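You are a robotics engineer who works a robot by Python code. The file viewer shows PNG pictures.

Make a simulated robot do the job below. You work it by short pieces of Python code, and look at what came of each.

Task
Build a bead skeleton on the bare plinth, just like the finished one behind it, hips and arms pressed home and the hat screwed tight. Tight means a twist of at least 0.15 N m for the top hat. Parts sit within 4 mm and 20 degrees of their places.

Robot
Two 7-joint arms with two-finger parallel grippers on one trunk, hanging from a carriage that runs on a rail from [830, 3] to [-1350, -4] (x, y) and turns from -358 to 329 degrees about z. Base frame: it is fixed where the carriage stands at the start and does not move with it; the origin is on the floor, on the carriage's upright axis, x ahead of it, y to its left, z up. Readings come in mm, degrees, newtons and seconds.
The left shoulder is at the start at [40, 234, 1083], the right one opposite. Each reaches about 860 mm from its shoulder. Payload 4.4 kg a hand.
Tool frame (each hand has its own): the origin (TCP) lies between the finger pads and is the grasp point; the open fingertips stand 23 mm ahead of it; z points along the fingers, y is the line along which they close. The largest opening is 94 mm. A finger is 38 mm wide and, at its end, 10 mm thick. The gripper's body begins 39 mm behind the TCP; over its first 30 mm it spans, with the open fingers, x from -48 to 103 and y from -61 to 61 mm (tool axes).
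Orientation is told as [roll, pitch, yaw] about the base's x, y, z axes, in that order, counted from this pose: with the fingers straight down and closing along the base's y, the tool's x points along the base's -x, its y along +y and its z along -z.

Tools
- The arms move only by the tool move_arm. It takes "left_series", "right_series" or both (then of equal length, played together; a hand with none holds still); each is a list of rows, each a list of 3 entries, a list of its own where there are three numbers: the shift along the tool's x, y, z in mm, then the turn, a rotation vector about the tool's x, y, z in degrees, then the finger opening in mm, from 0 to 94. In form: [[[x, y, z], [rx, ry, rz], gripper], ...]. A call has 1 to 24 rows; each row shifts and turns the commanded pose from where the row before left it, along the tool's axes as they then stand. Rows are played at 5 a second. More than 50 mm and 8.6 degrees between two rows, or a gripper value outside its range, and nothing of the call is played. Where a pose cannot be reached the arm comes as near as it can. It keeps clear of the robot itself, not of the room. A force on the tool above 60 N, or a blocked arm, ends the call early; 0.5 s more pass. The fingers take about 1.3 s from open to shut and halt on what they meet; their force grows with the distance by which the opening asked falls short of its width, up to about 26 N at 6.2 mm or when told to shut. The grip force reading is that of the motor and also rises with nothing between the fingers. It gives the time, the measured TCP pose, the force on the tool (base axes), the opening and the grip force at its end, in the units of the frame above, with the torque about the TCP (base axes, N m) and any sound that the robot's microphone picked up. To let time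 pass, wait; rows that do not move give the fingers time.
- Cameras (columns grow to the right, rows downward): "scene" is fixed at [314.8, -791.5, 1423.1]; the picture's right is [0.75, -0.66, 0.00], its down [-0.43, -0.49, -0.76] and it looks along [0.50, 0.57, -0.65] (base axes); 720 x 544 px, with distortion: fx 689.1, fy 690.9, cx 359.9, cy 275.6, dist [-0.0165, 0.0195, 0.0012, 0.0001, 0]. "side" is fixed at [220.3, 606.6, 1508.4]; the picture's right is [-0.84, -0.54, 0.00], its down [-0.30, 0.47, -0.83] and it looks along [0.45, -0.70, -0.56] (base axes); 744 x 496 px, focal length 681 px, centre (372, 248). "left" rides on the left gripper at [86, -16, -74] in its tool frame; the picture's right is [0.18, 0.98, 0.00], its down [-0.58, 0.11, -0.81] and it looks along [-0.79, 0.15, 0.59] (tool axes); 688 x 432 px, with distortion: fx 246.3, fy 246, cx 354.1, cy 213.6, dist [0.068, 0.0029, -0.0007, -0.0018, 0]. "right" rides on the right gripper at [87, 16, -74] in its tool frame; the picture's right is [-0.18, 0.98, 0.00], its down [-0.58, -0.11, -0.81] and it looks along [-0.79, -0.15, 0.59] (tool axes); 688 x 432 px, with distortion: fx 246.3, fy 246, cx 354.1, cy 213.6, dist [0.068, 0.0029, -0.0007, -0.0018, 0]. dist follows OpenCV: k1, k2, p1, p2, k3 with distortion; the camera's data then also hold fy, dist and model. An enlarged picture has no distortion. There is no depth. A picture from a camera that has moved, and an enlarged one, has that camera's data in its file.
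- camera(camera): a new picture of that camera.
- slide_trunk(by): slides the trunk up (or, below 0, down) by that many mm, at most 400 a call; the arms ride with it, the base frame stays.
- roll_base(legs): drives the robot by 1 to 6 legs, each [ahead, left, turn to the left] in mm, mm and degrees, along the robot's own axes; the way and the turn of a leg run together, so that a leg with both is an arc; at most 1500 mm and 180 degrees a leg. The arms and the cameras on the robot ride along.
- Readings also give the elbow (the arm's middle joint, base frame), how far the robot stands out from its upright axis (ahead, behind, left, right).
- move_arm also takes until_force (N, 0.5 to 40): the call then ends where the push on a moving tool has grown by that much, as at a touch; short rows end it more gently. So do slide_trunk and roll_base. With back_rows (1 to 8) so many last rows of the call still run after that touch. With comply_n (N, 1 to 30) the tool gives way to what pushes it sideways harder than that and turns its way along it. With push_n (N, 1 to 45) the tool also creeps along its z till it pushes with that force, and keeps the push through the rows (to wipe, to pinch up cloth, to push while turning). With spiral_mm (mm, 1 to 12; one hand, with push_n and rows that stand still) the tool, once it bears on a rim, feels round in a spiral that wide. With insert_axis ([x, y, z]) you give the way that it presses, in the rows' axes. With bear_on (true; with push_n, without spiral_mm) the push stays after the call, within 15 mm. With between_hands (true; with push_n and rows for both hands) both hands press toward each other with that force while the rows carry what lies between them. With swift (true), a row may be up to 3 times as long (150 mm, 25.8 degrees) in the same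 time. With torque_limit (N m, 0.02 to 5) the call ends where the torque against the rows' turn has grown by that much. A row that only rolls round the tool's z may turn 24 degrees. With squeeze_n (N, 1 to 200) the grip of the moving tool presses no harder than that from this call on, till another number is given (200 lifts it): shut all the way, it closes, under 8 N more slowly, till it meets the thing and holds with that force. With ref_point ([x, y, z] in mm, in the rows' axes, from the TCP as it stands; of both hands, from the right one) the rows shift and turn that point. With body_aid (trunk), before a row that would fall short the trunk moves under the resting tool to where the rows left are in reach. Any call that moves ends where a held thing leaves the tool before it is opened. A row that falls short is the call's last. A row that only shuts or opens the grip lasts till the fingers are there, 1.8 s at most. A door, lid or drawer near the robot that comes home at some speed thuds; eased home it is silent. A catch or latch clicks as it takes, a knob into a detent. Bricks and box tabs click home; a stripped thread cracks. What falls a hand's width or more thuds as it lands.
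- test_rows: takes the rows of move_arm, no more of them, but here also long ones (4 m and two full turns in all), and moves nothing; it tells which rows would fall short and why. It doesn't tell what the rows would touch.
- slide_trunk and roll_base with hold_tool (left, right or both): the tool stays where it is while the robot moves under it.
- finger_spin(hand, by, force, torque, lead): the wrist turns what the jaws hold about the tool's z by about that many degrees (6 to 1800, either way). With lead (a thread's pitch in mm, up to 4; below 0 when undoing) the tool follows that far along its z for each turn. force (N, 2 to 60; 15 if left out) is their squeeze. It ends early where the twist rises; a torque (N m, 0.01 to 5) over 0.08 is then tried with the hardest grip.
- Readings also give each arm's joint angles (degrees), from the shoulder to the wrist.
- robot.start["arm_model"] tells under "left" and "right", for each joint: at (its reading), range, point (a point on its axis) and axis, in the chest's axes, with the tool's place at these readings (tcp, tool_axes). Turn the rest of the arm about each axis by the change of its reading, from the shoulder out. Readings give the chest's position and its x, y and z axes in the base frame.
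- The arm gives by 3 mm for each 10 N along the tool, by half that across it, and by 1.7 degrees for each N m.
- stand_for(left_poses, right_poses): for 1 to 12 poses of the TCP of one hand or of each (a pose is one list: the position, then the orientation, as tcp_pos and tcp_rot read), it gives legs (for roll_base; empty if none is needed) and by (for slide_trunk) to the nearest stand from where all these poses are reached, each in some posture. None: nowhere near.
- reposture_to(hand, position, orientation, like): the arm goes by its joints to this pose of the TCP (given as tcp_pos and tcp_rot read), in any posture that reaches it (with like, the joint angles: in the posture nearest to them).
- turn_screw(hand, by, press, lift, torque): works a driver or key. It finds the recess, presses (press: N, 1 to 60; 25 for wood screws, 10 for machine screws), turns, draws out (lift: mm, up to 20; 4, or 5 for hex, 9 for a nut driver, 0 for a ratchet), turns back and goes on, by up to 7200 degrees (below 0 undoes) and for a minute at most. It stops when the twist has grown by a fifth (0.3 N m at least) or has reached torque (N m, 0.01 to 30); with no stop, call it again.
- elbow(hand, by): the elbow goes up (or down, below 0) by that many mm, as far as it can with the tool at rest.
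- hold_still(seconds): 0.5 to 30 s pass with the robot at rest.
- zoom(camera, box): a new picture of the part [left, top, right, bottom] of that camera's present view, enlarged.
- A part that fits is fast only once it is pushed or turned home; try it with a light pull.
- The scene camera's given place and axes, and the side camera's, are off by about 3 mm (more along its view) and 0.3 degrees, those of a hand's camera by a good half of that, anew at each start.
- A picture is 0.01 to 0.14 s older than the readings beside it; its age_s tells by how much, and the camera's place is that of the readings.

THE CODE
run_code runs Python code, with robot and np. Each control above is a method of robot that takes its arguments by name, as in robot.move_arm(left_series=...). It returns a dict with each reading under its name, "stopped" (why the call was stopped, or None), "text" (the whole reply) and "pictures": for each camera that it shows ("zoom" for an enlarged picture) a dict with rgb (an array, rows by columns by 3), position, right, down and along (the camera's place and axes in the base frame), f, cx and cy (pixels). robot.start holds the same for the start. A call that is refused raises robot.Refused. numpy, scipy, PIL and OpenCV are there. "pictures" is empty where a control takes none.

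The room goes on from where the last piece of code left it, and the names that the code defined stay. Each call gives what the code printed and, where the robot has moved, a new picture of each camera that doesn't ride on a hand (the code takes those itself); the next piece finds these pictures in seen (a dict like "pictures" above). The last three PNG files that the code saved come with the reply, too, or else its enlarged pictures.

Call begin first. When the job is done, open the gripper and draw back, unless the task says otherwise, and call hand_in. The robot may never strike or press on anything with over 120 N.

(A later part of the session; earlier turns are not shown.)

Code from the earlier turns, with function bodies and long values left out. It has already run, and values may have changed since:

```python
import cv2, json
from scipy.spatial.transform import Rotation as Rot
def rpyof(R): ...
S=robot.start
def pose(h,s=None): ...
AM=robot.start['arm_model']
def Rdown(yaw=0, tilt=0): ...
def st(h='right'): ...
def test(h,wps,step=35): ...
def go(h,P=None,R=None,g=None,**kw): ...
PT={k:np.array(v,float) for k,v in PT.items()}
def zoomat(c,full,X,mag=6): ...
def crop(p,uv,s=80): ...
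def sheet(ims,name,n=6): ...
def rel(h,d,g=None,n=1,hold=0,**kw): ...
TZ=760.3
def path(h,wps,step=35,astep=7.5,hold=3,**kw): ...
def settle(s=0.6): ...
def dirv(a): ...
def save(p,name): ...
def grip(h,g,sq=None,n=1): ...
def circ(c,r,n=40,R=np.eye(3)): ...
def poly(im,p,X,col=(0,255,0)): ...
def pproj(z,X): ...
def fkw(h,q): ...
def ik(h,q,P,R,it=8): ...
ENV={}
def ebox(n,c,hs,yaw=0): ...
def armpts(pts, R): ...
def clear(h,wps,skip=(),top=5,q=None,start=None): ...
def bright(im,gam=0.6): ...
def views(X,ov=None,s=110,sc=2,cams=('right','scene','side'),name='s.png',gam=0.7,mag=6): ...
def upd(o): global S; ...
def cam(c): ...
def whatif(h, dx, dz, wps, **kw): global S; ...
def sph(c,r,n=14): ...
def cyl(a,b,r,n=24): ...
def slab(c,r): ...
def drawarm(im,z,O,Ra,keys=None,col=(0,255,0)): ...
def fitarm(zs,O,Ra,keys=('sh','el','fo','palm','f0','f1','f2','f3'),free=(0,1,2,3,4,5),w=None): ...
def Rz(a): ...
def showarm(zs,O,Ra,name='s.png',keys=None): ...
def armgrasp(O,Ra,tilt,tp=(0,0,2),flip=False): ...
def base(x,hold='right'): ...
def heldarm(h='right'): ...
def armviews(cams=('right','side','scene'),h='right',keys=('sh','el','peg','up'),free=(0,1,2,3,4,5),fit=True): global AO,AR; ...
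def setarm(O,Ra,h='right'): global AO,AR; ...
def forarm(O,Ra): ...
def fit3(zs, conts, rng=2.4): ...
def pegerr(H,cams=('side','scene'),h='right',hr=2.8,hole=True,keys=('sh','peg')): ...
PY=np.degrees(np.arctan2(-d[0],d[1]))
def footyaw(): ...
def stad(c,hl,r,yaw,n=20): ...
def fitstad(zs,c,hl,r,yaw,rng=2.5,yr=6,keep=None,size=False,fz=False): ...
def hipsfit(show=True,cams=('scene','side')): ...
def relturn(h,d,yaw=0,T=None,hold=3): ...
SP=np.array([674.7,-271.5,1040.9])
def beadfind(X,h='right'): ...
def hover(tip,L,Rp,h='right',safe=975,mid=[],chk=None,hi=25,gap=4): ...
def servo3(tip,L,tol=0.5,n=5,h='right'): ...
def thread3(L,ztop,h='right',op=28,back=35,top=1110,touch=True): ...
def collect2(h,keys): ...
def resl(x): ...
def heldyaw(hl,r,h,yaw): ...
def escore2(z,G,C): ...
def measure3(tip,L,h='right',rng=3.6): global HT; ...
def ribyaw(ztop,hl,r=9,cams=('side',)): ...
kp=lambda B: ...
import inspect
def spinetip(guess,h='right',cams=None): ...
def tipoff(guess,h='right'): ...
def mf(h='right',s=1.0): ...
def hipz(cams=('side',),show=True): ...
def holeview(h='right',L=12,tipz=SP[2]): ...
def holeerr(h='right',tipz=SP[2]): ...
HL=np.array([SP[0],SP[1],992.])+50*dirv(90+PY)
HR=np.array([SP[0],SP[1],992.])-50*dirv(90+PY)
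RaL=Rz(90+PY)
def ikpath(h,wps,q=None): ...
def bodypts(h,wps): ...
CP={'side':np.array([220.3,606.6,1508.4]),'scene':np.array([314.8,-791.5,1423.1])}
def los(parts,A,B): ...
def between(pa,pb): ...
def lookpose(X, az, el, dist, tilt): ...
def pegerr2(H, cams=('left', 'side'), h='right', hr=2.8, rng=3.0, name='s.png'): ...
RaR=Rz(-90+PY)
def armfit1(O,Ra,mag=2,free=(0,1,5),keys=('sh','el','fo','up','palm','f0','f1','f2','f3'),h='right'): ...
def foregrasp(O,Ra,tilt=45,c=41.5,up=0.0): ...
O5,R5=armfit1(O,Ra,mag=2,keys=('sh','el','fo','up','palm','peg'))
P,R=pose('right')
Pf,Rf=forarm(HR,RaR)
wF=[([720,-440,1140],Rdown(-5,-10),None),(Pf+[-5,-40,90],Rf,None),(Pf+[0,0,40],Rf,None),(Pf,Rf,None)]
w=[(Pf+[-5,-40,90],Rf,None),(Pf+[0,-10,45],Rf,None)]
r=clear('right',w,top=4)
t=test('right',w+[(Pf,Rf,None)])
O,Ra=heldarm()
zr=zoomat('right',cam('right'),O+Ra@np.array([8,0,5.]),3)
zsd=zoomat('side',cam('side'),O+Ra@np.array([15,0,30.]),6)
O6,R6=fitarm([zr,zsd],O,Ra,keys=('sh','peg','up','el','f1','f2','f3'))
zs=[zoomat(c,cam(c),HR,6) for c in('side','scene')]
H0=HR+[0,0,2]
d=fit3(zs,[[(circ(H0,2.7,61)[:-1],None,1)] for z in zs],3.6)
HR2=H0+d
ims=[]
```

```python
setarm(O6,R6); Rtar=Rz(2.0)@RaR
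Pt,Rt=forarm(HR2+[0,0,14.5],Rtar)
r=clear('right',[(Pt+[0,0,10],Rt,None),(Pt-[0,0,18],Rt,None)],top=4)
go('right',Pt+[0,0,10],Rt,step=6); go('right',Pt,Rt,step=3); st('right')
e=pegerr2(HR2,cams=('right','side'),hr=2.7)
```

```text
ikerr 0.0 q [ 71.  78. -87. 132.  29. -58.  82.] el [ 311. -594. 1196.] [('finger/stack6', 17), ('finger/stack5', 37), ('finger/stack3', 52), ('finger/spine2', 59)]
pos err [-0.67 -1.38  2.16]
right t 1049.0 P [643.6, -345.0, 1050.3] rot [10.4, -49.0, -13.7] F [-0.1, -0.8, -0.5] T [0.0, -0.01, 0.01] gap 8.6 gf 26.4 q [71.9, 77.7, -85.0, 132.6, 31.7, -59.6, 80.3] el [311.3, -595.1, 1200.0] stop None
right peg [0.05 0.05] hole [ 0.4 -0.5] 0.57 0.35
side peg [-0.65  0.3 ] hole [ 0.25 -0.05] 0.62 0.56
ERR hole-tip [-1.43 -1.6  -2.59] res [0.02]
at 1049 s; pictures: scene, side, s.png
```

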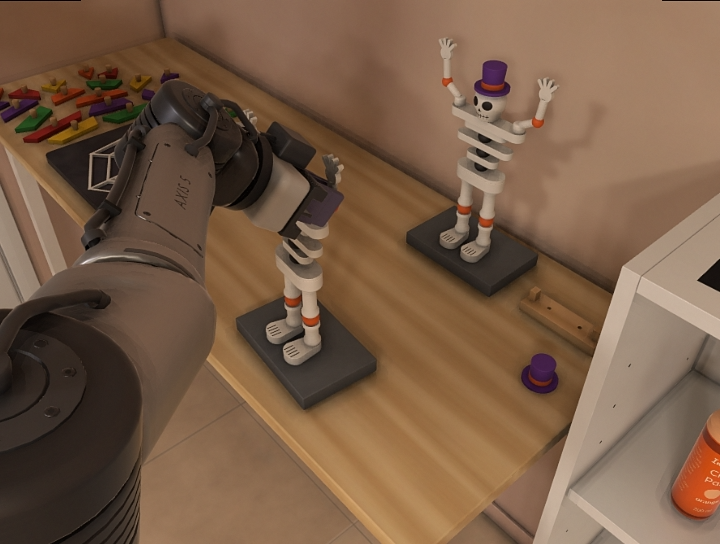

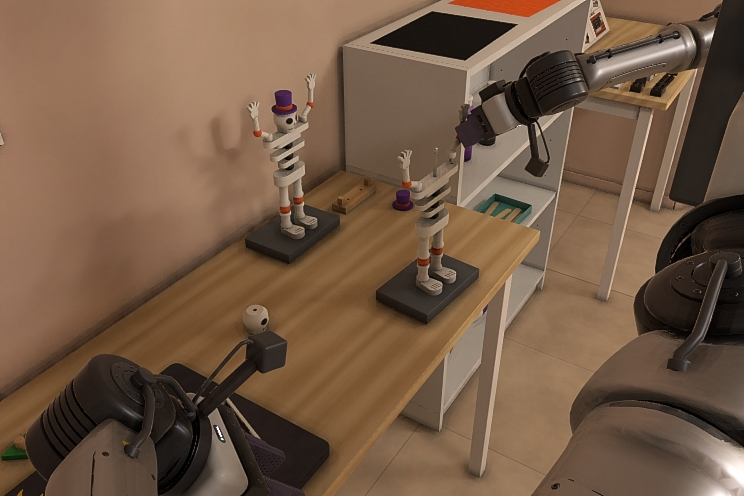

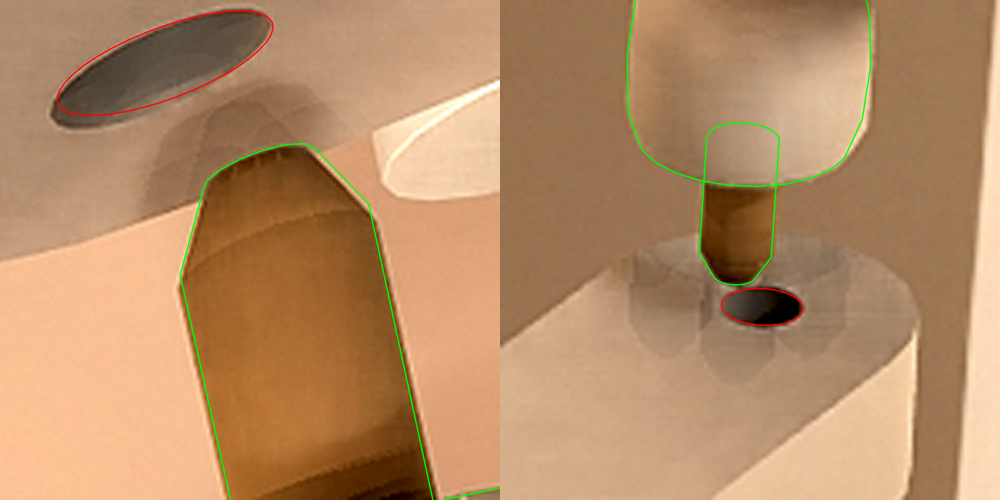

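```python
for i in range(4):
    m=np.linalg.norm(e[:2])
    if m<0.5: break
    k=0.85 if m>1.2 else 0.55
    rel('right',[k*e[0],k*e[1],0.3 if e[2]>-2.8 else 0],hold=3); e=pegerr2(HR2,cams=('right','side'),hr=2.7)
if np.linalg.norm(e[:2])<0.9:
    o=rel('right',[0,0,e[2]-6],n=9,until_force=3); mf(s=0.6); print(heldarm()[0])
    zs=views(HR2+[0,0,3],cams=('right','side'),s=150,sc=2,name='t.png')
```

```text
right peg [0.05 0.05] hole [ 1.65 -0.4 ] 0.53 0.36
side peg [-0.35 -0.25] hole [ 0.1 -0.1] 0.59 0.60
ERR hole-tip [ 0.58  0.32 -2.03] res [0.04]
right peg [0.05 0.1 ] hole [0.05 0.  ] 0.55 0.36
side peg [1.05 0.1 ] hole [0.2 0. ] 0.62 0.57
ERR hole-tip [ 0.37  0.28 -3.12] res [0.04]
right P [642.0, -346.9, 1040.9] meanF [-0.16, 0.36, -0.02] T [0.01, 0.0, -0.01] gap 8.6 gf 26.2
[ 668.52 -321.28  997.66]
at 1054 s; pictures: scene, side, s.png, t.png
```

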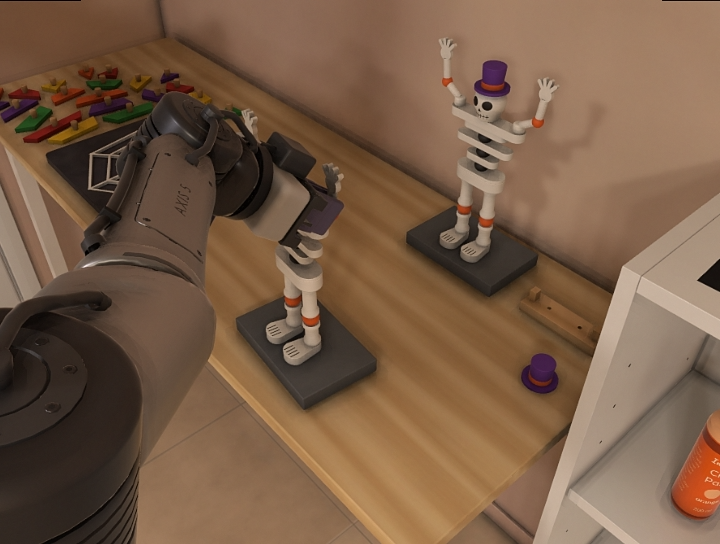

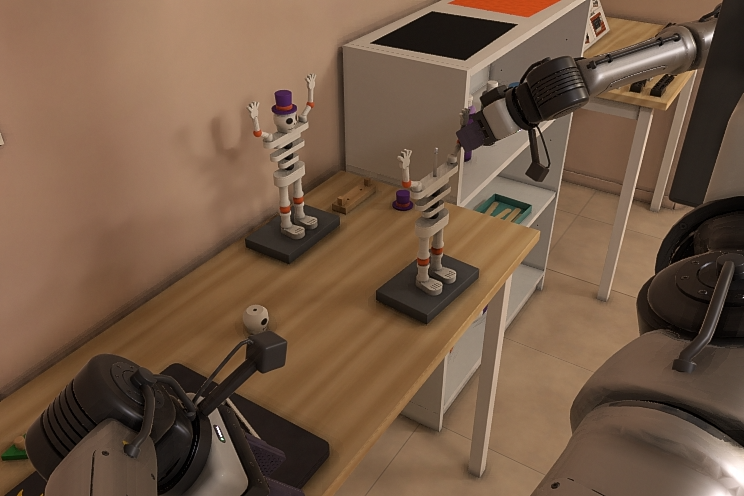

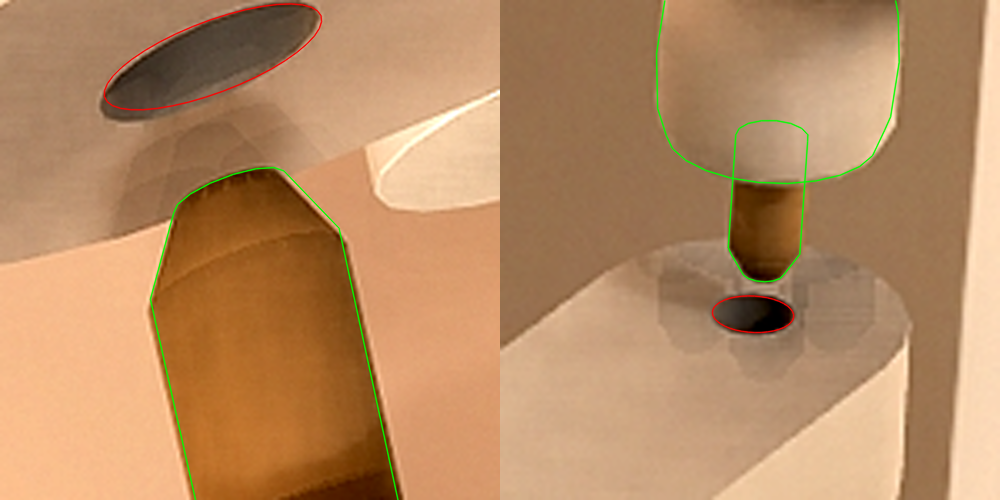

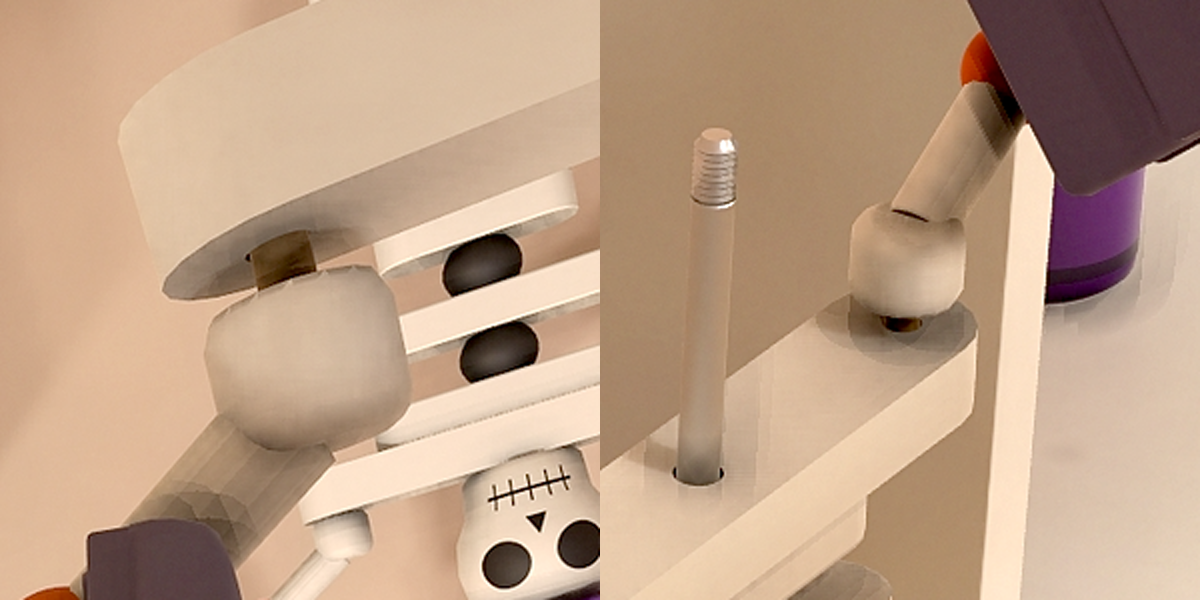

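```python
o=rel('right',[0,0,-9.5],n=14,until_force=5); mf(s=0.6); print(heldarm()[0])
zs=views(HR+[0,0,0],cams=('right','side'),s=190,sc=1.7,name='t.png'); hipz()
```

```text
>> heard: snap
right P [642.0, -347.5, 1033.5] meanF [0.74, -1.22, 2.34] T [0.06, -0.1, -0.12] gap 8.6 gf 26.3
[ 668.82 -321.78  990.5 ]
hips top [ 674.52 -271.72  913.9 ] 0.28701628648077604
at 1057 s; pictures: scene, side, t.png, h.png
```

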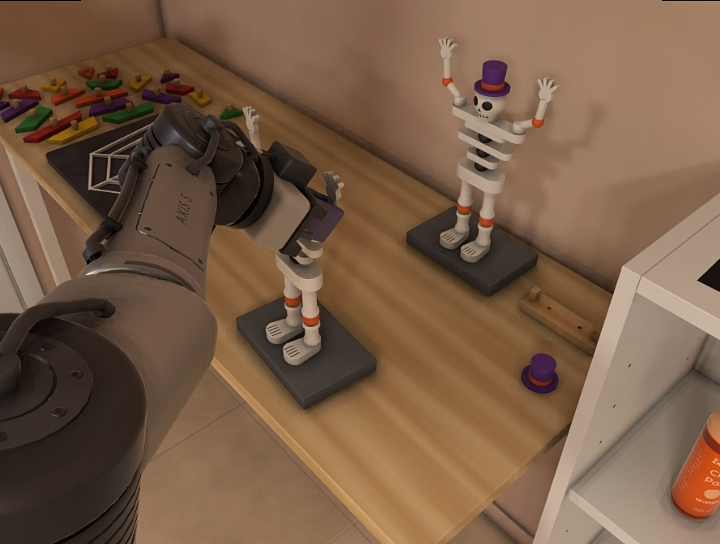

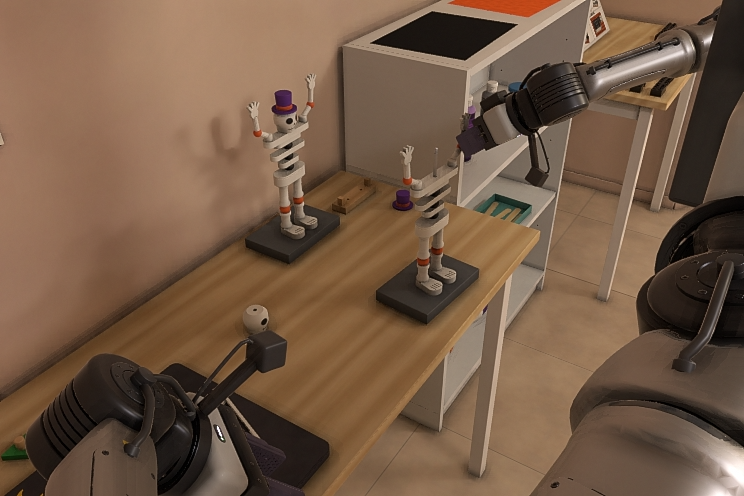

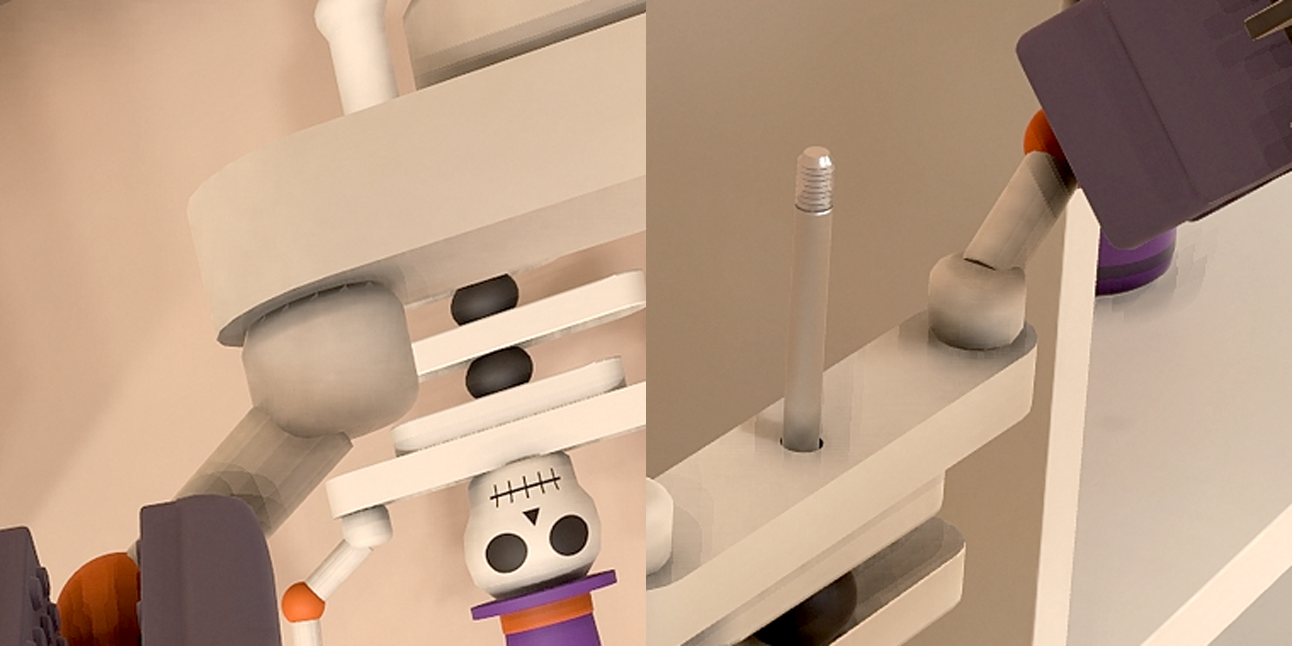

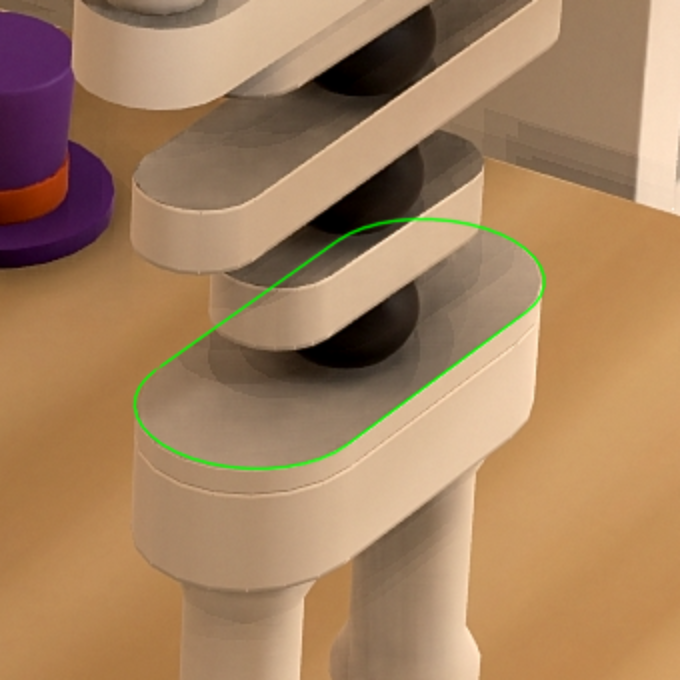

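```python
rel('right',[0.1,-0.2,0.7],hold=1); F=mf(s=0.5)
grip('right',32,None,2); mf(s=0.5); assert S['right_finger_gap']>27
P,R=pose('right'); go('right',P-R[:,2]*30+[-15,0,0],None,step=6); go('right',P-R[:,2]*60+[-15,-30,30],None,step=12); st('right')
cR=HR-28*dirv(90+PY); ebox('armR',[cR[0],cR[1],1035],[9,22,43],PY)
hipz(); c_,y_=ribyaw(992,59.5,r=11)
def fitplaced(side,cams=('side','scene')):
    H,Ra=(HL,RaL) if side=='L' else (HR,RaR)
    zs=[zoomat(c,cam(c),H+Ra@np.array([18,0,35.]),6) for c in cams]
    O,R=fitarm(zs,H,Ra,keys=('sh','el','fo','up','palm','f0','f1','f2','f3')); print(side,O-H,Rot.from_matrix(R@Ra.T).as_rotvec(degrees=True)); return zs,O,R
z=zoomat('side',cam('side'),np.array([SP[0],SP[1],985.]),4); save(bright(z['rgb'],.8),'t.png')
```

```text
right P [642.5, -347.3, 1033.8] meanF [-0.44, -1.74, 1.68] T [0.0, 0.01, -0.06] gap 8.6 gf 25.5
right P [642.5, -347.3, 1033.8] meanF [0.34, -0.32, -0.04] T [0.01, 0.0, -0.02] gap 31.7 gf 0.1
right t 1064.1 P [581.6, -378.8, 1102.6] rot [10.6, -49.1, -13.9] F [0.1, -0.1, -0.2] T [0.0, -0.01, -0.01] gap 31.7 gf 0.1 q [77.5, 91.5, -82.6, 141.9, 42.2, -58.4, 73.9] el [225.9, -610.3, 1227.8] stop None
hips top [ 674.52 -271.72  913.9 ] 0.27903900313476043
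centre off [-1.19  1.79  0.  ] yaw off -0.2682578905012569
at 1064 s; pictures: scene, side, h.png, s.png, t.png
```

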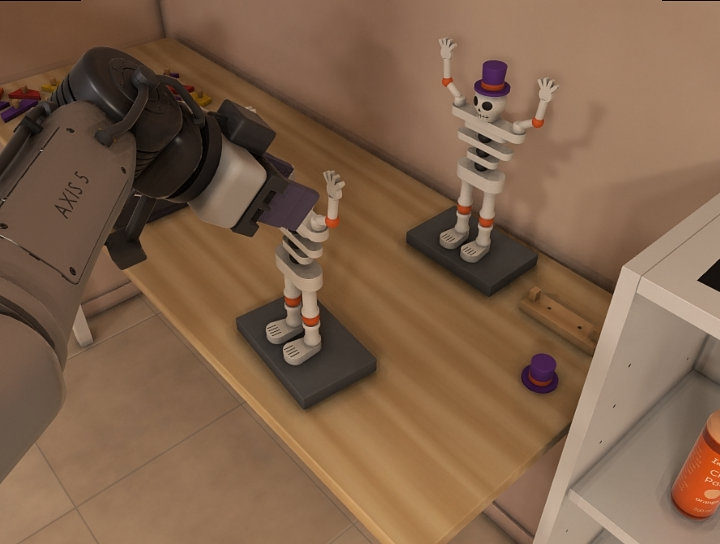

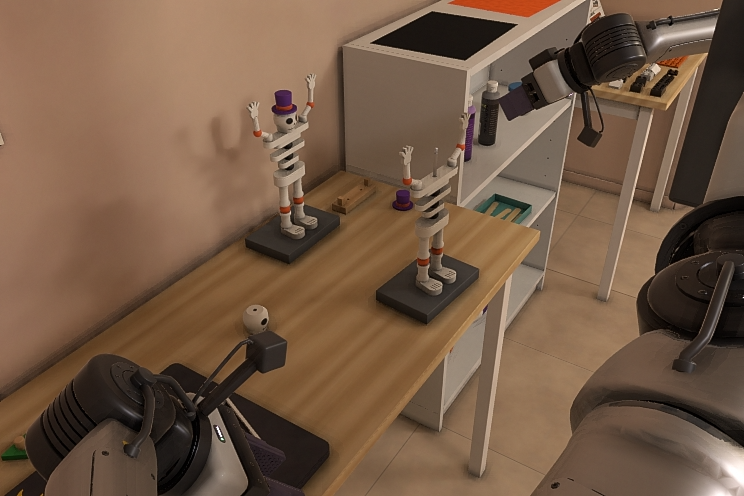

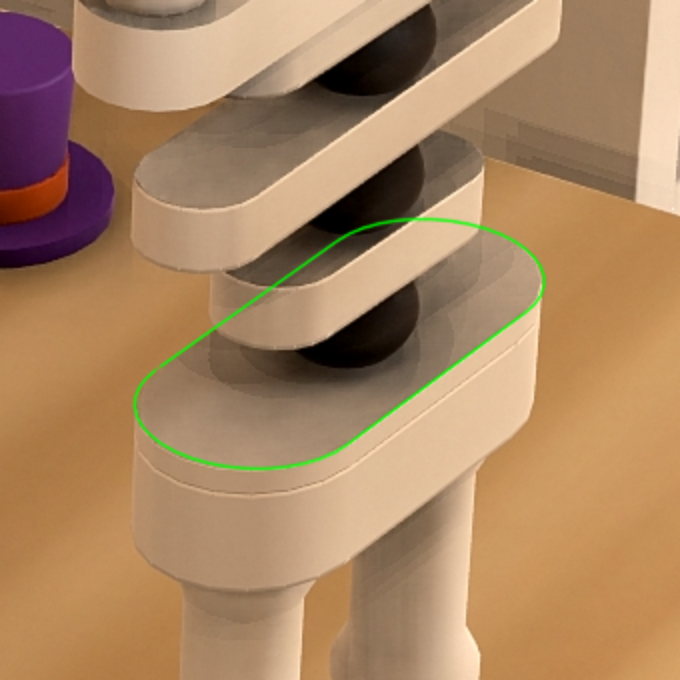

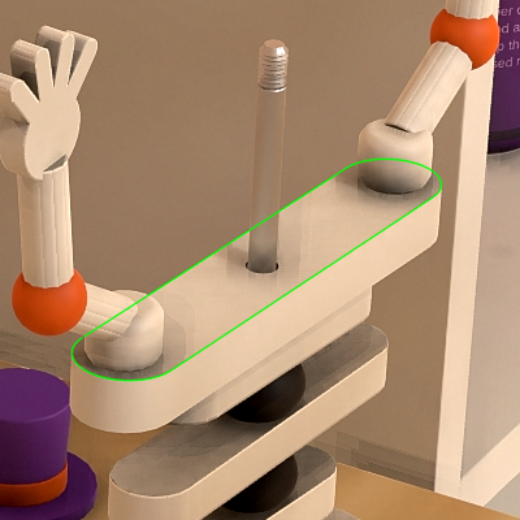

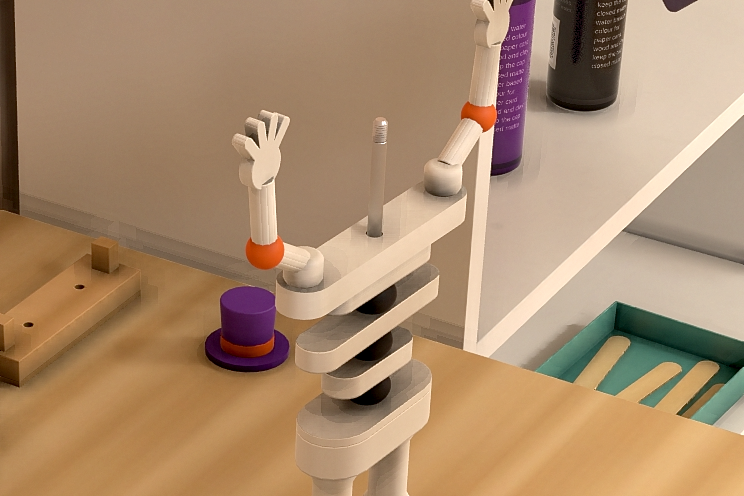

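```python
w=[([620,-440,1150],Rdown(-10,-25),None),([720,-480,1150],Rdown(0,0),None)]
r=clear('right',w,top=3); assert min(r.values())>25
path('right',w,step=25); base(290); st('right'); st('left')
SK=PT['skull'].copy(); Rs=Rdown(0,-28); Ps=np.array([SK[0],SK[1],TZ+24])
wl=[([720,150,1020],Rdown(30,5),None),(Ps+[-25,0,130],Rs,60),(Ps+[-25,0,50],Rs,60)]
r=clear('left',wl+[(Ps,Rs,60)],top=6,skip=('skull',)); print(test('left',wl+[(Ps,Rs,60)]))
Rf=Rdown(PY,-28); wl2=wl+[(Ps,Rs,42),(Ps+[-25,0,150],Rs,42),([740,-80,1150],Rf,42),([SP[0],SP[1],1150],Rf,42),([SP[0],SP[1],1016],Rf,42)]
r=clear('left',wl2,top=8,skip=('skull','spine2')); print(test('left',wl2)); print(between(bodypts('left',wl2),bodypts('right',[(pose('right')[0]+[0,0,1],None,None)])))
```

```text
ikerr 0.0 q [  90.   62.  -77.   80.   88. -103.   18.] el [ 411. -549. 1240.] [('finger/armR', 48), ('body/armR', 110), ('finger/stack6', 117)]
chest [291.3, 0.7, 1232.7] None
right t 1070.5 P [722.2, -476.5, 1149.3] rot [0.1, -0.2, 0.5] F [0.4, -0.2, 0.1] T [0.01, 0.0, -0.02] gap 31.7 gf 0.0 q [87.7, 80.1, -74.4, 107.2, 93.8, -102.6, 27.1] el [427.2, -597.7, 1236.0] stop None
left t 1070.5 P [627.5, 347.8, 1021.7] rot [0.3, 39.6, 60.5] F [0.3, -0.1, -0.1] T [0.01, 0.03, 0.02] gap 35.6 gf 0.0 q [72.0, 82.8, -85.4, 118.8, -58.0, 77.7, -91.4] el [403.2, 602.8, 1211.0] stop None
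ikerr 0.0 q [  67.    6. -108.   71. -138.   60.  -93.] el [ 672.  245. 1076.] [('finger/table', -5), ('body/skull', 15), ('cam/table', 23), ('body/table', 47), ('cam/skull', 73), ('finger/web', 79)]
every row is in reach
ikerr 7.6 q [  77.  -23.  -92.   82. -130.   96.  -82.] el [ 656.   61. 1159.] [('finger/table', -5), ('finger/stack6', -5), ('finger/stack5', 7), ('body/armL', 8), ('body/armR', 8), ('body/skull', 15), ('body/spine2', 15), ('finger/stack4', 20)]
left hand would fall short: row 12 (row 12: joint 2 at its end (1 is at the shoulder); short by 123.0 mm and 0.0 degrees; another posture of the arm reaches the last pose; with body_aid the robot looks for a place from which the rows are in reach)
(119, 'hand', 'upper')
at 1071 s; pictures: scene, side
```

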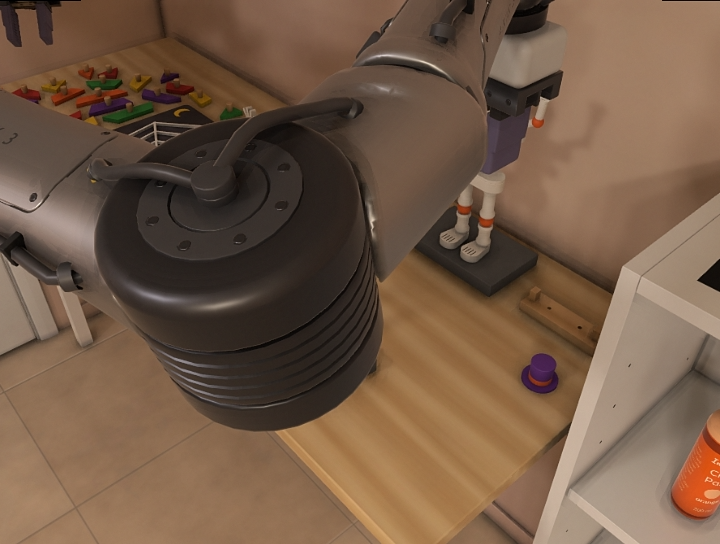

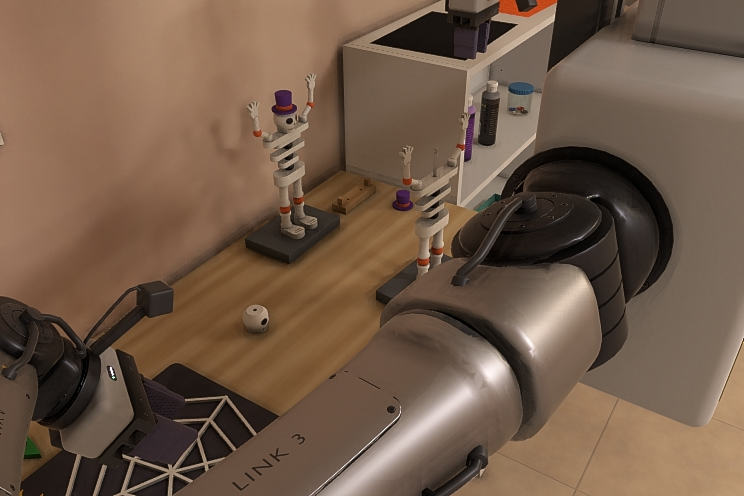

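```python
am=robot.start['arm_model']['left']; print([j['range'] for j in am['joints']] if 'joints' in am else am)
import io,contextlib
def wq(h,dx,dz,wps,**kw):
    b=io.StringIO()
    with contextlib.redirect_stdout(b): whatif(h,dx,dz,wps,**kw)
    return b.getvalue().strip()
for yaw,tilt in((PY,0),(40,0),(85,0),(175,15),(130,15),(85,12)):
    Rf=Rdown(yaw,tilt)
    for dx,dz in((0,0),(-80,0),(0,130),(-80,130),(60,130)):
        print(yaw,tilt,dx,dz,wq('left',dx,dz,[([740,50,1150],Rf,42),([SP[0],SP[1],1150],Rf,42),([SP[0],SP[1],1028],Rf,42)],top=3,skip=('spine2',)))
```

```text
{'at': [114.69, 53.52, -112.41, 68.08, 104.14, -93.42, 12.12], 'range': [[-66.0, 170.0], [-23.0, 147.0], [-147.0, 147.0], [2.0, 144.0], [-164.0, 164.0], [-115.0, 115.0], [-172.0, 172.0]], 'point': [[40.0, 161.4, 0.0], [40.0, 234.3, 0.0], [100.7, 324.7, 27.9], [268.4, 518.3, 91.9], [376.0, 526.2, 105.7], [592.0, 479.8, 118.9], [592.0, 479.8, 63.9]], 'axis': [[0.0, -1.0, 0.0], [-0.4177, 0.0, 0.9086], [-0.5402, -0.8041, -0.2483], [0.1077, 0.2266, -0.968], [-0.976, 0.2097, -0.0595], [-0.2101, -0.9777, 0.0], [0.0001, 0.0, 1.0]], 'slides': [False, False, False, False, False, False, False], 'tcp': [592.0, 479.8, -43.1], 'tool_axes': [[-1.0, 0.0001, 0.0001], [0.0001, 1.0, 0.0], [-0.0001, 0.0, -1.0]]}
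-5.38672290603721 0 0 0 ikerr 11.0 q [ 84. -23. -91.  69. -96.  90. -93.] el [ 662.   61. 1196.] [('body/armL', 8), ('body/armR', 8), ('finger/stack6', 13)]
-5.38672290603721 0 -80 0 ikerr 47.8 q [  84.  -23.  -90.   50.  -95.   89. -108.] el [ 582.   61. 1200.] [('body/armL', 8), ('body/armR', 8), ('finger/stack6', 13)]
-5.38672290603721 0 0 130 ikerr 20.7 q [  64.  -23.  -90.   61. -116.   88.  -99.] el [ 629.   61. 1215.] [('body/armL', 8), ('body/armR', 8), ('finger/stack6', 13)]
-5.38672290603721 0 -80 130 ikerr 80.2 q [  68.  -23.  -90.   41. -111.   83. -114.] el [ 559.   61. 1237.] [('body/armL', 8), ('body/armR', 8), ('finger/stack6', 13)]
-5.38672290603721 0 60 130 ikerr 13.9 q [  60.  -23.  -91.   71. -120.   92.  -91.] el [ 678.   61. 1194.] [('body/armL', 8), ('body/armR', 8), ('finger/stack6', 13)]
40 0 0 0 ikerr 10.9 q [ 84. -23. -91.  69. -96.  90. -47.] el [ 662.   61. 1196.] [('body/armL', 9), ('body/armR', 9), ('finger/stack6', 13)]
40 0 -80 0 ikerr 47.8 q [ 84. -23. -90.  50. -95.  89. -63.] el [ 582.   61. 1200.] [('body/armL', 9), ('body/armR', 9), ('finger/stack6', 13)]
40 0 0 130 ikerr 20.8 q [  64.  -23.  -90.   61. -116.   88.  -54.] el [ 629.   61. 1215.] [('body/armL', 9), ('body/armR', 9), ('finger/stack6', 13)]
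40 0 -80 130 ikerr 80.2 q [  68.  -23.  -90.   41. -111.   83.  -69.] el [ 559.   61. 1237.] [('body/armL', 9), ('body/armR', 9), ('finger/stack6', 13)]
40 0 60 130 ikerr 13.9 q [  60.  -23.  -91.   71. -120.   92.  -45.] el [ 678.   61. 1194.] [('body/armL', 9), ('body/armR', 9), ('finger/stack6', 13)]
85 0 0 0 ikerr 10.9 q [ 84. -23. -91.  69. -96.  90.  -2.] el [ 662.   61. 1196.] [('body/armL', 8), ('cam/armR', 10), ('finger/stack6', 16)]
85 0 -80 0 ikerr 47.9 q [ 84. -23. -90.  50. -95.  89. -18.] el [ 582.   61. 1200.] [('body/armL', 8), ('cam/armR', 10), ('finger/stack6', 16)]
85 0 0 130 ikerr 20.8 q [  64.  -23.  -90.   61. -116.   88.   -9.] el [ 629.   61. 1215.] [('body/armL', 8), ('cam/armR', 10), ('finger/stack6', 16)]
85 0 -80 130 ikerr 80.2 q [  68.  -23.  -90.   41. -111.   83.  -24.] el [ 559.   61. 1237.] [('body/armL', 8), ('cam/armR', 10), ('finger/stack6', 16)]
85 0 60 130 ikerr 13.9 q [  60.  -23.  -91.   71. -120.   92.   -0.] el [ 678.   61. 1194.] [('body/armL', 8), ('cam/armR', 10), ('finger/stack6', 16)]
175 15 0 0 ikerr 5.3 q [  83.  -23.  -92.   77. -111.   91.   95.] el [ 661.   61. 1193.] [('body/armL', 8), ('body/armR', 8), ('finger/stack6', 9)]
175 15 -80 0 ikerr 14.1 q [  83.  -23.  -91.   62. -111.   87.   81.] el [ 581.   61. 1194.] [('body/armL', 8), ('body/armR', 8), ('finger/stack6', 9)]
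175 15 0 130 ikerr 4.4 q [  62.  -23.  -93.   69. -132.   89.   88.] el [ 624.   61. 1205.] [('body/armL', 8), ('body/armR', 8), ('finger/stack6', 9)]
175 15 -80 130 ikerr 35.1 q [  65.  -23.  -90.   53. -129.   81.   76.] el [ 553.   61. 1223.] [('body/armL', 8), ('body/armR', 8), ('finger/stack6', 9)]
175 15 60 130 ikerr 20.3 q [  55.  -23.  -91.   78. -139.   96.   93.] el [ 664.   61. 1173.] [('body/armL', 8), ('body/armR', 8), ('finger/stack6', 9)]
130 15 0 0 ikerr 0.3 q [  91.  -19.  -98.   81. -100.   72.   53.] el [ 675.   84. 1231.] [('body/armL', -2), ('finger/stack6', 9), ('finger/armL', 10)]
130 15 -80 0 ikerr 0.3 q [ 90. -20. -99.  66. -95.  70.  38.] el [ 593.   80. 1231.] [('body/armL', -2), ('finger/stack6', 9), ('finger/armL', 10)]
130 15 0 130 ikerr 0.3 q [  71.  -19. -101.   74. -118.   71.   49.] el [ 653.   83. 1243.] [('body/armL', -2), ('finger/stack6', 9), ('finger/armL', 10)]
130 15 -80 130 ikerr 0.3 q [  73.  -21. -100.   58. -110.   66.   34.] el [ 572.   71. 1258.] [('body/armL', -2), ('finger/stack6', 9), ('finger/armL', 10)]
130 15 60 130 ikerr 0.3 q [  67.  -20. -101.   83. -123.   76.   57.] el [ 705.   81. 1226.] [('body/armL', -2), ('finger/stack6', 9), ('finger/armL', 10)]
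85 12 0 0 ikerr 0.3 q [ 89. -19. -97.  77. -89.  71.   0.] el [ 676.   87. 1225.] [('body/armL', -3), ('finger/stack6', 14), ('finger/stack5', 25)]
85 12 -80 0 ikerr 0.3 q [ 89. -20. -97.  60. -85.  72. -16.] el [ 591.   76. 1221.] [('body/armL', -3), ('finger/stack6', 14), ('finger/stack5', 25)]
85 12 0 130 ikerr 0.3 q [  72.  -19. -101.   69. -103.   68.   -4.] el [ 656.   82. 1252.] [('body/armL', -3), ('finger/stack6', 14), ('finger/stack5', 25)]
85 12 -80 130 ikerr 0.3 q [ 72. -23. -99.  50. -97.  67. -21.] el [ 567.   62. 1258.] [('body/armL', -3), ('finger/stack6', 14), ('finger/stack5', 25)]
85 12 60 130 ikerr 0.3 q [  70.  -19. -101.   79. -109.   70.    7.] el [ 712.   84. 1240.] [('body/armL', -3), ('finger/stack6', 14), ('finger/stack5', 25)]
at 1071 s; pictures: none, as the robot has not moved
```

```python
def scan(h,cx,cz,P,R,g=60,skip=(),n=40,seed=0):
    global S
    S0=S; S=dict(S); S['chest position']=np.array([cx,S0['chest position'][1],cz]); out=[]; rg=np.random.default_rng(seed); lo,hi=np.array(AM[h]['range']).T
    try:
        for i in range(n):
            q=np.clip(np.array([80,20,-95,60,70,-70,0.])+rg.normal(0,1,7)*[30,20,30,20,30,15,40],lo,hi); q,e=ik(h,q,P,R,it=40)
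            if e>0.6 or q[5]>0: continue
            pts=fkw(h,q)[2]; parts=armpts(pts,R); best=min((f(X).min()-rad,pn+'/'+en) for pn,(X,rad) in parts.items() for en,f in ENV.items() if en not in skip)
            out.append((pts[3][2],np.round(pts[3]),np.round(q),round(best[0]),best[1]))
    finally: S=S0
    return sorted(out,key=lambda x:x[0])
Ps=np.array([SK[0],SK[1],TZ+36])
for yaw,tilt in((0,0),(0,-20)):
  for cx,cz in((290,1300),(350,1300),(350,1400),(400,1400)):
    o=scan('right',cx,cz,Ps,Rdown(yaw,tilt),n=14); print(yaw,tilt,cx,cz)
    for x in o[::max(1,len(o)//4)]: print('   ',x[1:])
```

```text
0 0 290 1300
    (array([ 582., -173., 1027.]), array([ 39.,  -6., -35.,  47.,  17., -83.,  30.]), -15, 'fore0/armL')
    (array([ 609., -207., 1049.]), array([ 46.,   0., -58.,  47.,  38., -78.,  39.]), -50, 'fore0/armL')
    (array([ 641., -224., 1089.]), array([ 55.,   3., -85.,  47.,  62., -69.,  47.]), -54, 'fore0/armL')
    (array([ 663., -220., 1125.]), array([  63.,    3., -106.,   47.,   80.,  -60.,   51.]), -33, 'elbow/armL')
    (array([ 668., -215., 1137.]), array([  66.,    2., -113.,   47.,   87.,  -57.,   51.]), -27, 'elbow/armL')
    (array([ 684., -170., 1188.]), array([  76.,   -7., -147.,   47.,  124.,  -42.,   46.]), 28, 'elbow/armL')
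0 0 350 1300
    (array([ 568., -161.,  977.]), array([ 24.,  -9., -24.,  66.,   2., -92.,  25.]), 14, 'fore0/armL')
    (array([ 621., -237., 1003.]), array([ 35.,   4., -52.,  66.,  30., -87.,  44.]), -43, 'fore0/armL')
    (array([ 689., -273., 1075.]), array([ 53.,  11., -87.,  66.,  57., -72.,  60.]), -55, 'elbow/spine2')
    (array([ 735., -253., 1151.]), array([  69.,    7., -118.,   66.,   80.,  -55.,   68.]), 13, 'elbow/armL')
0 0 350 1400
    (array([ 582.,  -99., 1106.]), array([ 28., -22.,   9.,  39., -25., -68.,  13.]), 38, 'elbow/armL')
    (array([ 630., -191., 1113.]), array([ 37.,  -2., -60.,  39.,  34., -66.,  39.]), -47, 'fore0/armL')
    (array([ 664., -203., 1144.]), array([ 47.,   0., -89.,  39.,  59., -58.,  48.]), -23, 'fore0/armL')
    (array([ 682., -199., 1165.]), array([  53.,   -1., -107.,   39.,   75.,  -52.,   51.]), 0, 'elbow/armL')
    (array([ 697., -185., 1188.]), array([  58.,   -3., -126.,   39.,   93.,  -45.,   52.]), 24, 'elbow/armL')
0 0 400 1400
    (array([ 569., -114., 1068.]), array([ 16., -18.,  -6.,  56., -16., -76.,  16.]), 39, 'elbow/armL')
    (array([ 648., -232., 1087.]), array([ 31.,   4., -62.,  56.,  31., -72.,  47.]), -58, 'fore0/armL')
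    (array([ 731., -241., 1162.]), array([  52.,    6., -108.,   56.,   65.,  -54.,   65.]), 11, 'elbow/armL')
    (array([ 750., -226., 1188.]), array([  58.,    3., -122.,   56.,   76.,  -47.,   68.]), 39, 'elbow/armL')
    (array([ 771., -180., 1230.]), array([  67.,   -5., -147.,   56.,   99.,  -33.,   69.]), 91, 'elbow/armL')
    (array([ 771., -180., 1230.]), array([  67.,   -5., -147.,   56.,  100.,  -33.,   69.]), 91, 'elbow/armL')
0 -20 290 1300
    (array([ 527., -186.,  983.]), array([ 28.,  -5., -33.,  63.,   0., -72.,  33.]), 25, 'fore0/armL')
    (array([ 597., -256., 1036.]), array([ 44.,   8., -70.,  63.,  27., -67.,  57.]), -53, 'fore0/armL')
    (array([ 662., -256., 1125.]), array([  64.,    8., -110.,   63.,   52.,  -52.,   78.]), -36, 'fore0/armL')
    (array([ 674., -245., 1147.]), array([  68.,    6., -119.,   63.,   57.,  -47.,   82.]), -16, 'fore0/armL')
    (array([ 684., -225., 1174.]), array([  73.,    2., -131.,   63.,   64.,  -41.,   87.]), 3, 'fore0/armL')
    (array([ 691., -187., 1206.]), array([  79.,   -4., -147.,   63.,   75.,  -31.,   93.]), 31, 'fore0/armL')
0 -20 350 1300
    (array([ 521., -179.,  952.]), array([ 16.,  -6., -28.,  78.,  -7., -77.,  30.]), 44, 'fore0/armL')
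    (array([ 528., -192.,  953.]), array([ 18.,  -4., -31.,  78.,  -5., -78.,  32.]), 37, 'fore0/armL')
    (array([ 688., -297., 1079.]), array([ 54.,  15., -96.,  78.,  36., -64.,  80.]), -39, 'elbow/armR')
    (array([ 727., -277., 1138.]), array([  66.,   11., -117.,   78.,   46.,  -55.,   92.]), -1, 'elbow/armR')
    (array([ 743., -253., 1171.]), array([  73.,    7., -128.,   78.,   51.,  -48.,  100.]), 35, 'elbow/armL')
    (array([ 756., -197., 1220.]), array([  82.,   -3., -147.,   78.,   58.,  -36.,  113.]), 67, 'fore0/armL')
0 -20 350 1400
    (array([ 594., -229., 1084.]), array([ 30.,   4., -62.,  55.,  13., -58.,  55.]), -43, 'fore0/armL')
    (array([ 674., -239., 1154.]), array([  50.,    6., -107.,   55.,   39.,  -47.,   81.]), -18, 'fore0/armL')
    (array([ 690., -229., 1173.]), array([  55.,    4., -118.,   55.,   45.,  -43.,   87.]), 2, 'fore0/armL')
    (array([ 716., -179., 1221.]), array([  65.,   -6., -147.,   55.,   60.,  -31.,  102.]), 49, 'fore0/armL')
    (array([ 716., -179., 1221.]), array([  65.,   -6., -147.,   55.,   60.,  -31.,  103.]), 49, 'fore0/armL')
0 -20 400 1400
    (array([ 602., -250., 1061.]), array([ 23.,   7., -59.,  67.,   7., -63.,  56.]), -49, 'fore0/armL')
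    (array([ 703., -271., 1134.]), array([  46.,   10., -102.,   67.,   28.,  -55.,   85.]), -5, 'fore0/armL')
    (array([ 731., -257., 1163.]), array([  53.,    8., -116.,   67.,   35.,  -50.,   95.]), 22, 'elbow/armL')
    (array([ 771., -190., 1227.]), array([  66.,   -4., -147.,   67.,   47.,  -37.,  117.]), 78, 'fore0/armL')
    (array([ 771., -190., 1227.]), array([  66.,   -4., -147.,   67.,   47.,  -36.,  117.]), 78, 'fore0/armL')
at 1071 s; pictures: none, as the robot has not moved
```

```python
print(S['chest axes'],S['robot x, y, heading'])
def ridden(dx,dturn,dz=0):
    # readings as they would be if the whole robot rode to the new stand
    S2=dict(S); c0=np.array(S['chest position'],float); c1=c0+[dx,0,dz]; Q=Rz(dturn); S2['chest position']=c1
    A=np.array(S['chest axes'],float).reshape(3,3); S2['chest axes']=(A@Q.T).tolist() 
    for h in('left','right'):
        P,R=pose(h); S2[h+'_tcp_pos']=(c1+Q@(P-c0)).tolist(); S2[h+'_tcp_rot']=list(rpyof(Q@R))
    return S2
S0=S
try:
  for dturn in(-15,-22):
    S=S0; S=ridden(0,dturn); print(dturn,'check',fkw('left',S['left_joint angles'])[0]-pose('left')[0],pose('left')[0],pose('right')[0])
    for yaw,tilt in((0,0),(0,-12)):
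        Rs=Rdown(yaw,tilt); Rf=Rdown(PY,tilt); Ps=np.array([SK[0],SK[1],TZ+38])
        wl=[(Ps+[-25,40,200],Rs,60),(Ps,Rs,60)]; clear('left',wl,top=3,skip=('skull',))
        wl2=wl+[(Ps+[-25,0,150],Rs,42),([740,-80,1150],Rf,42),([SP[0],SP[1],1150],Rf,42),([SP[0],SP[1],1030],Rf,42)]
        clear('left',wl2,top=5,skip=('skull','spine2')); pl=bodypts('left',wl2); print('  los',los(pl,CP['side'],SP),los(pl,CP['scene'],SP))
    pr=bodypts('right',[(pose('right')[0]+[0,0,1],None,None)]); clear('right',[(pose('right')[0]+[0,0,1],None,None)],top=3); print('  right los scene',los(pr,CP['scene'],SP))
finally: S=S0
```

```text
[[1.0, 0.0025, 0.0], [-0.0025, 1.0, 0.0], [0.0, 0.0, 1.0]] [287.3, -4.5, 0.1]
-15 check [0.53 0.25 0.73] [ 705.88  248.96 1021.7 ] [ 584.01 -571.76 1149.3 ]
ikerr 0.3 q [  66.   23.  -97.   74. -108.   69. -110.] el [ 735.  251. 1086.] [('finger/table', 15), ('body/skull', 37), ('body/table', 77)]
ikerr 0.3 q [ 86.  -7. -92.  83. -93.  88. -81.] el [ 727.   51. 1208.] [('body/armL', 8), ('body/armR', 8), ('finger/stack6', 15), ('finger/table', 15), ('finger/armL', 21)]
  los ('upper', -8) ('body', 1)
ikerr 0.0 q [  66.   25.  -99.   82. -122.   66.  -98.] el [ 733.  262. 1087.] [('finger/table', 12), ('body/skull', 33), ('body/table', 71)]
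ikerr 0.3 q [  87.   -7.  -94.   88. -105.   90.  -75.] el [ 725.   48. 1210.] [('body/armL', 8), ('body/armR', 8), ('finger/table', 12), ('finger/stack6', 12), ('finger/armL', 21)]
  los ('upper', -9) ('body', 0)
ikerr 0.0 q [  88.   80.  -74.  107.   94. -103.   27.] el [ 268. -612. 1238.] [('elbow/scenecam', 145), ('fore0/scenecam', 155), ('fore/scenecam', 164)]
  right los scene ('fore', -37)
-22 check [0.55 0.18 0.73] [ 733.05  196.58 1021.7 ] [ 512.06 -603.17 1149.3 ]
ikerr 0.0 q [  65.   33.  -96.   82. -109.   68. -105.] el [ 759.  259. 1091.] [('finger/table', 15), ('body/skull', 37), ('body/table', 77)]
ikerr 0.3 q [ 86.   2. -92.  90. -94.  88. -76.] el [ 756.   46. 1205.] [('body/armL', 8), ('body/armR', 8), ('finger/stack6', 15), ('finger/table', 15), ('finger/armL', 21)]
  los ('upper', -9) ('body', 1)
ikerr 0.0 q [  65.   35.  -98.   88. -124.   67.  -94.] el [ 757.  267. 1090.] [('finger/table', 12), ('body/skull', 33), ('body/table', 71)]
ikerr 0.3 q [  86.    1.  -93.   94. -105.   92.  -70.] el [ 753.   39. 1206.] [('body/armL', 8), ('body/armR', 8), ('finger/table', 12), ('finger/stack6', 12), ('finger/armL', 21)]
  los ('upper', -10) ('body', 0)
ikerr 0.0 q [  88.   80.  -74.  107.   94. -103.   27.] el [ 194. -604. 1238.] [('fore0/scenecam', 145), ('fore/scenecam', 151), ('elbow/scenecam', 177)]
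  right los scene ('fore', -38)
at 1071 s; pictures: none, as the robot has not moved
```

```python
upd(robot.roll_base(legs=[[0,0,-16]])); settle(); print(S['stopped'],S['robot x, y, heading'],S['chest position']); st('left'); st('right')
Rs=Rdown(0,-12); Ps=np.array([SK[0],SK[1],TZ+38])
wl=[(Ps+[-25,40,200],Rs,60),(Ps+[-10,0,60],Rs,60)]
r=clear('left',wl,top=4); t=test('left',wl); print(t); assert min(r.values())>10 and 'every row' in t
path('left',wl,step=25); st('left')
zl=zoomat('left',cam('left'),SK-[0,0,20],3); zs_=zoomat('side',cam('side'),SK-[0,0,20],6)
save(bright(zl['rgb'],.8),'t.png'); save(cam('left'),'c.png')
```

```text
None [289.4, 0.5, -15.5] [291.4, 0.8, 1232.7]
left t 1072.6 P [709.2, 242.7, 1022.3] rot [0.3, 39.6, 44.6] F [0.2, 0.6, -0.6] T [0.0, -0.01, -0.03] gap 35.6 gf 0.1 q [72.0, 82.8, -85.4, 118.8, -58.0, 77.7, -91.4] el [566.3, 546.8, 1209.9] stop None
right t 1072.6 P [575.7, -576.5, 1149.7] rot [0.2, -0.1, -15.2] F [-0.7, 0.4, -1.1] T [-0.01, -0.01, 0.0] gap 31.7 gf 0.0 q [87.7, 80.1, -74.4, 107.2, 93.8, -102.6, 27.1] el [259.8, -614.4, 1236.3] stop None
ikerr 0.0 q [  71.   29.  -98.   91. -120.   72.  -95.] el [ 745.  280. 1117.] [('finger/skull', 36), ('finger/table', 72), ('body/skull', 93), ('finger/web', 98)]
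every row is in reach
left t 1076.6 P [852.6, -21.6, 858.0] rot [0.1, -12.2, 0.1] F [0.7, -0.2, -0.7] T [0.0, -0.02, -0.02] gap 60.0 gf 0.0 q [70.3, 29.6, -96.9, 91.9, -120.9, 73.0, -94.9] el [745.0, 279.6, 1111.2] stop None
at 1077 s; pictures: scene, side, t.png, c.png
```

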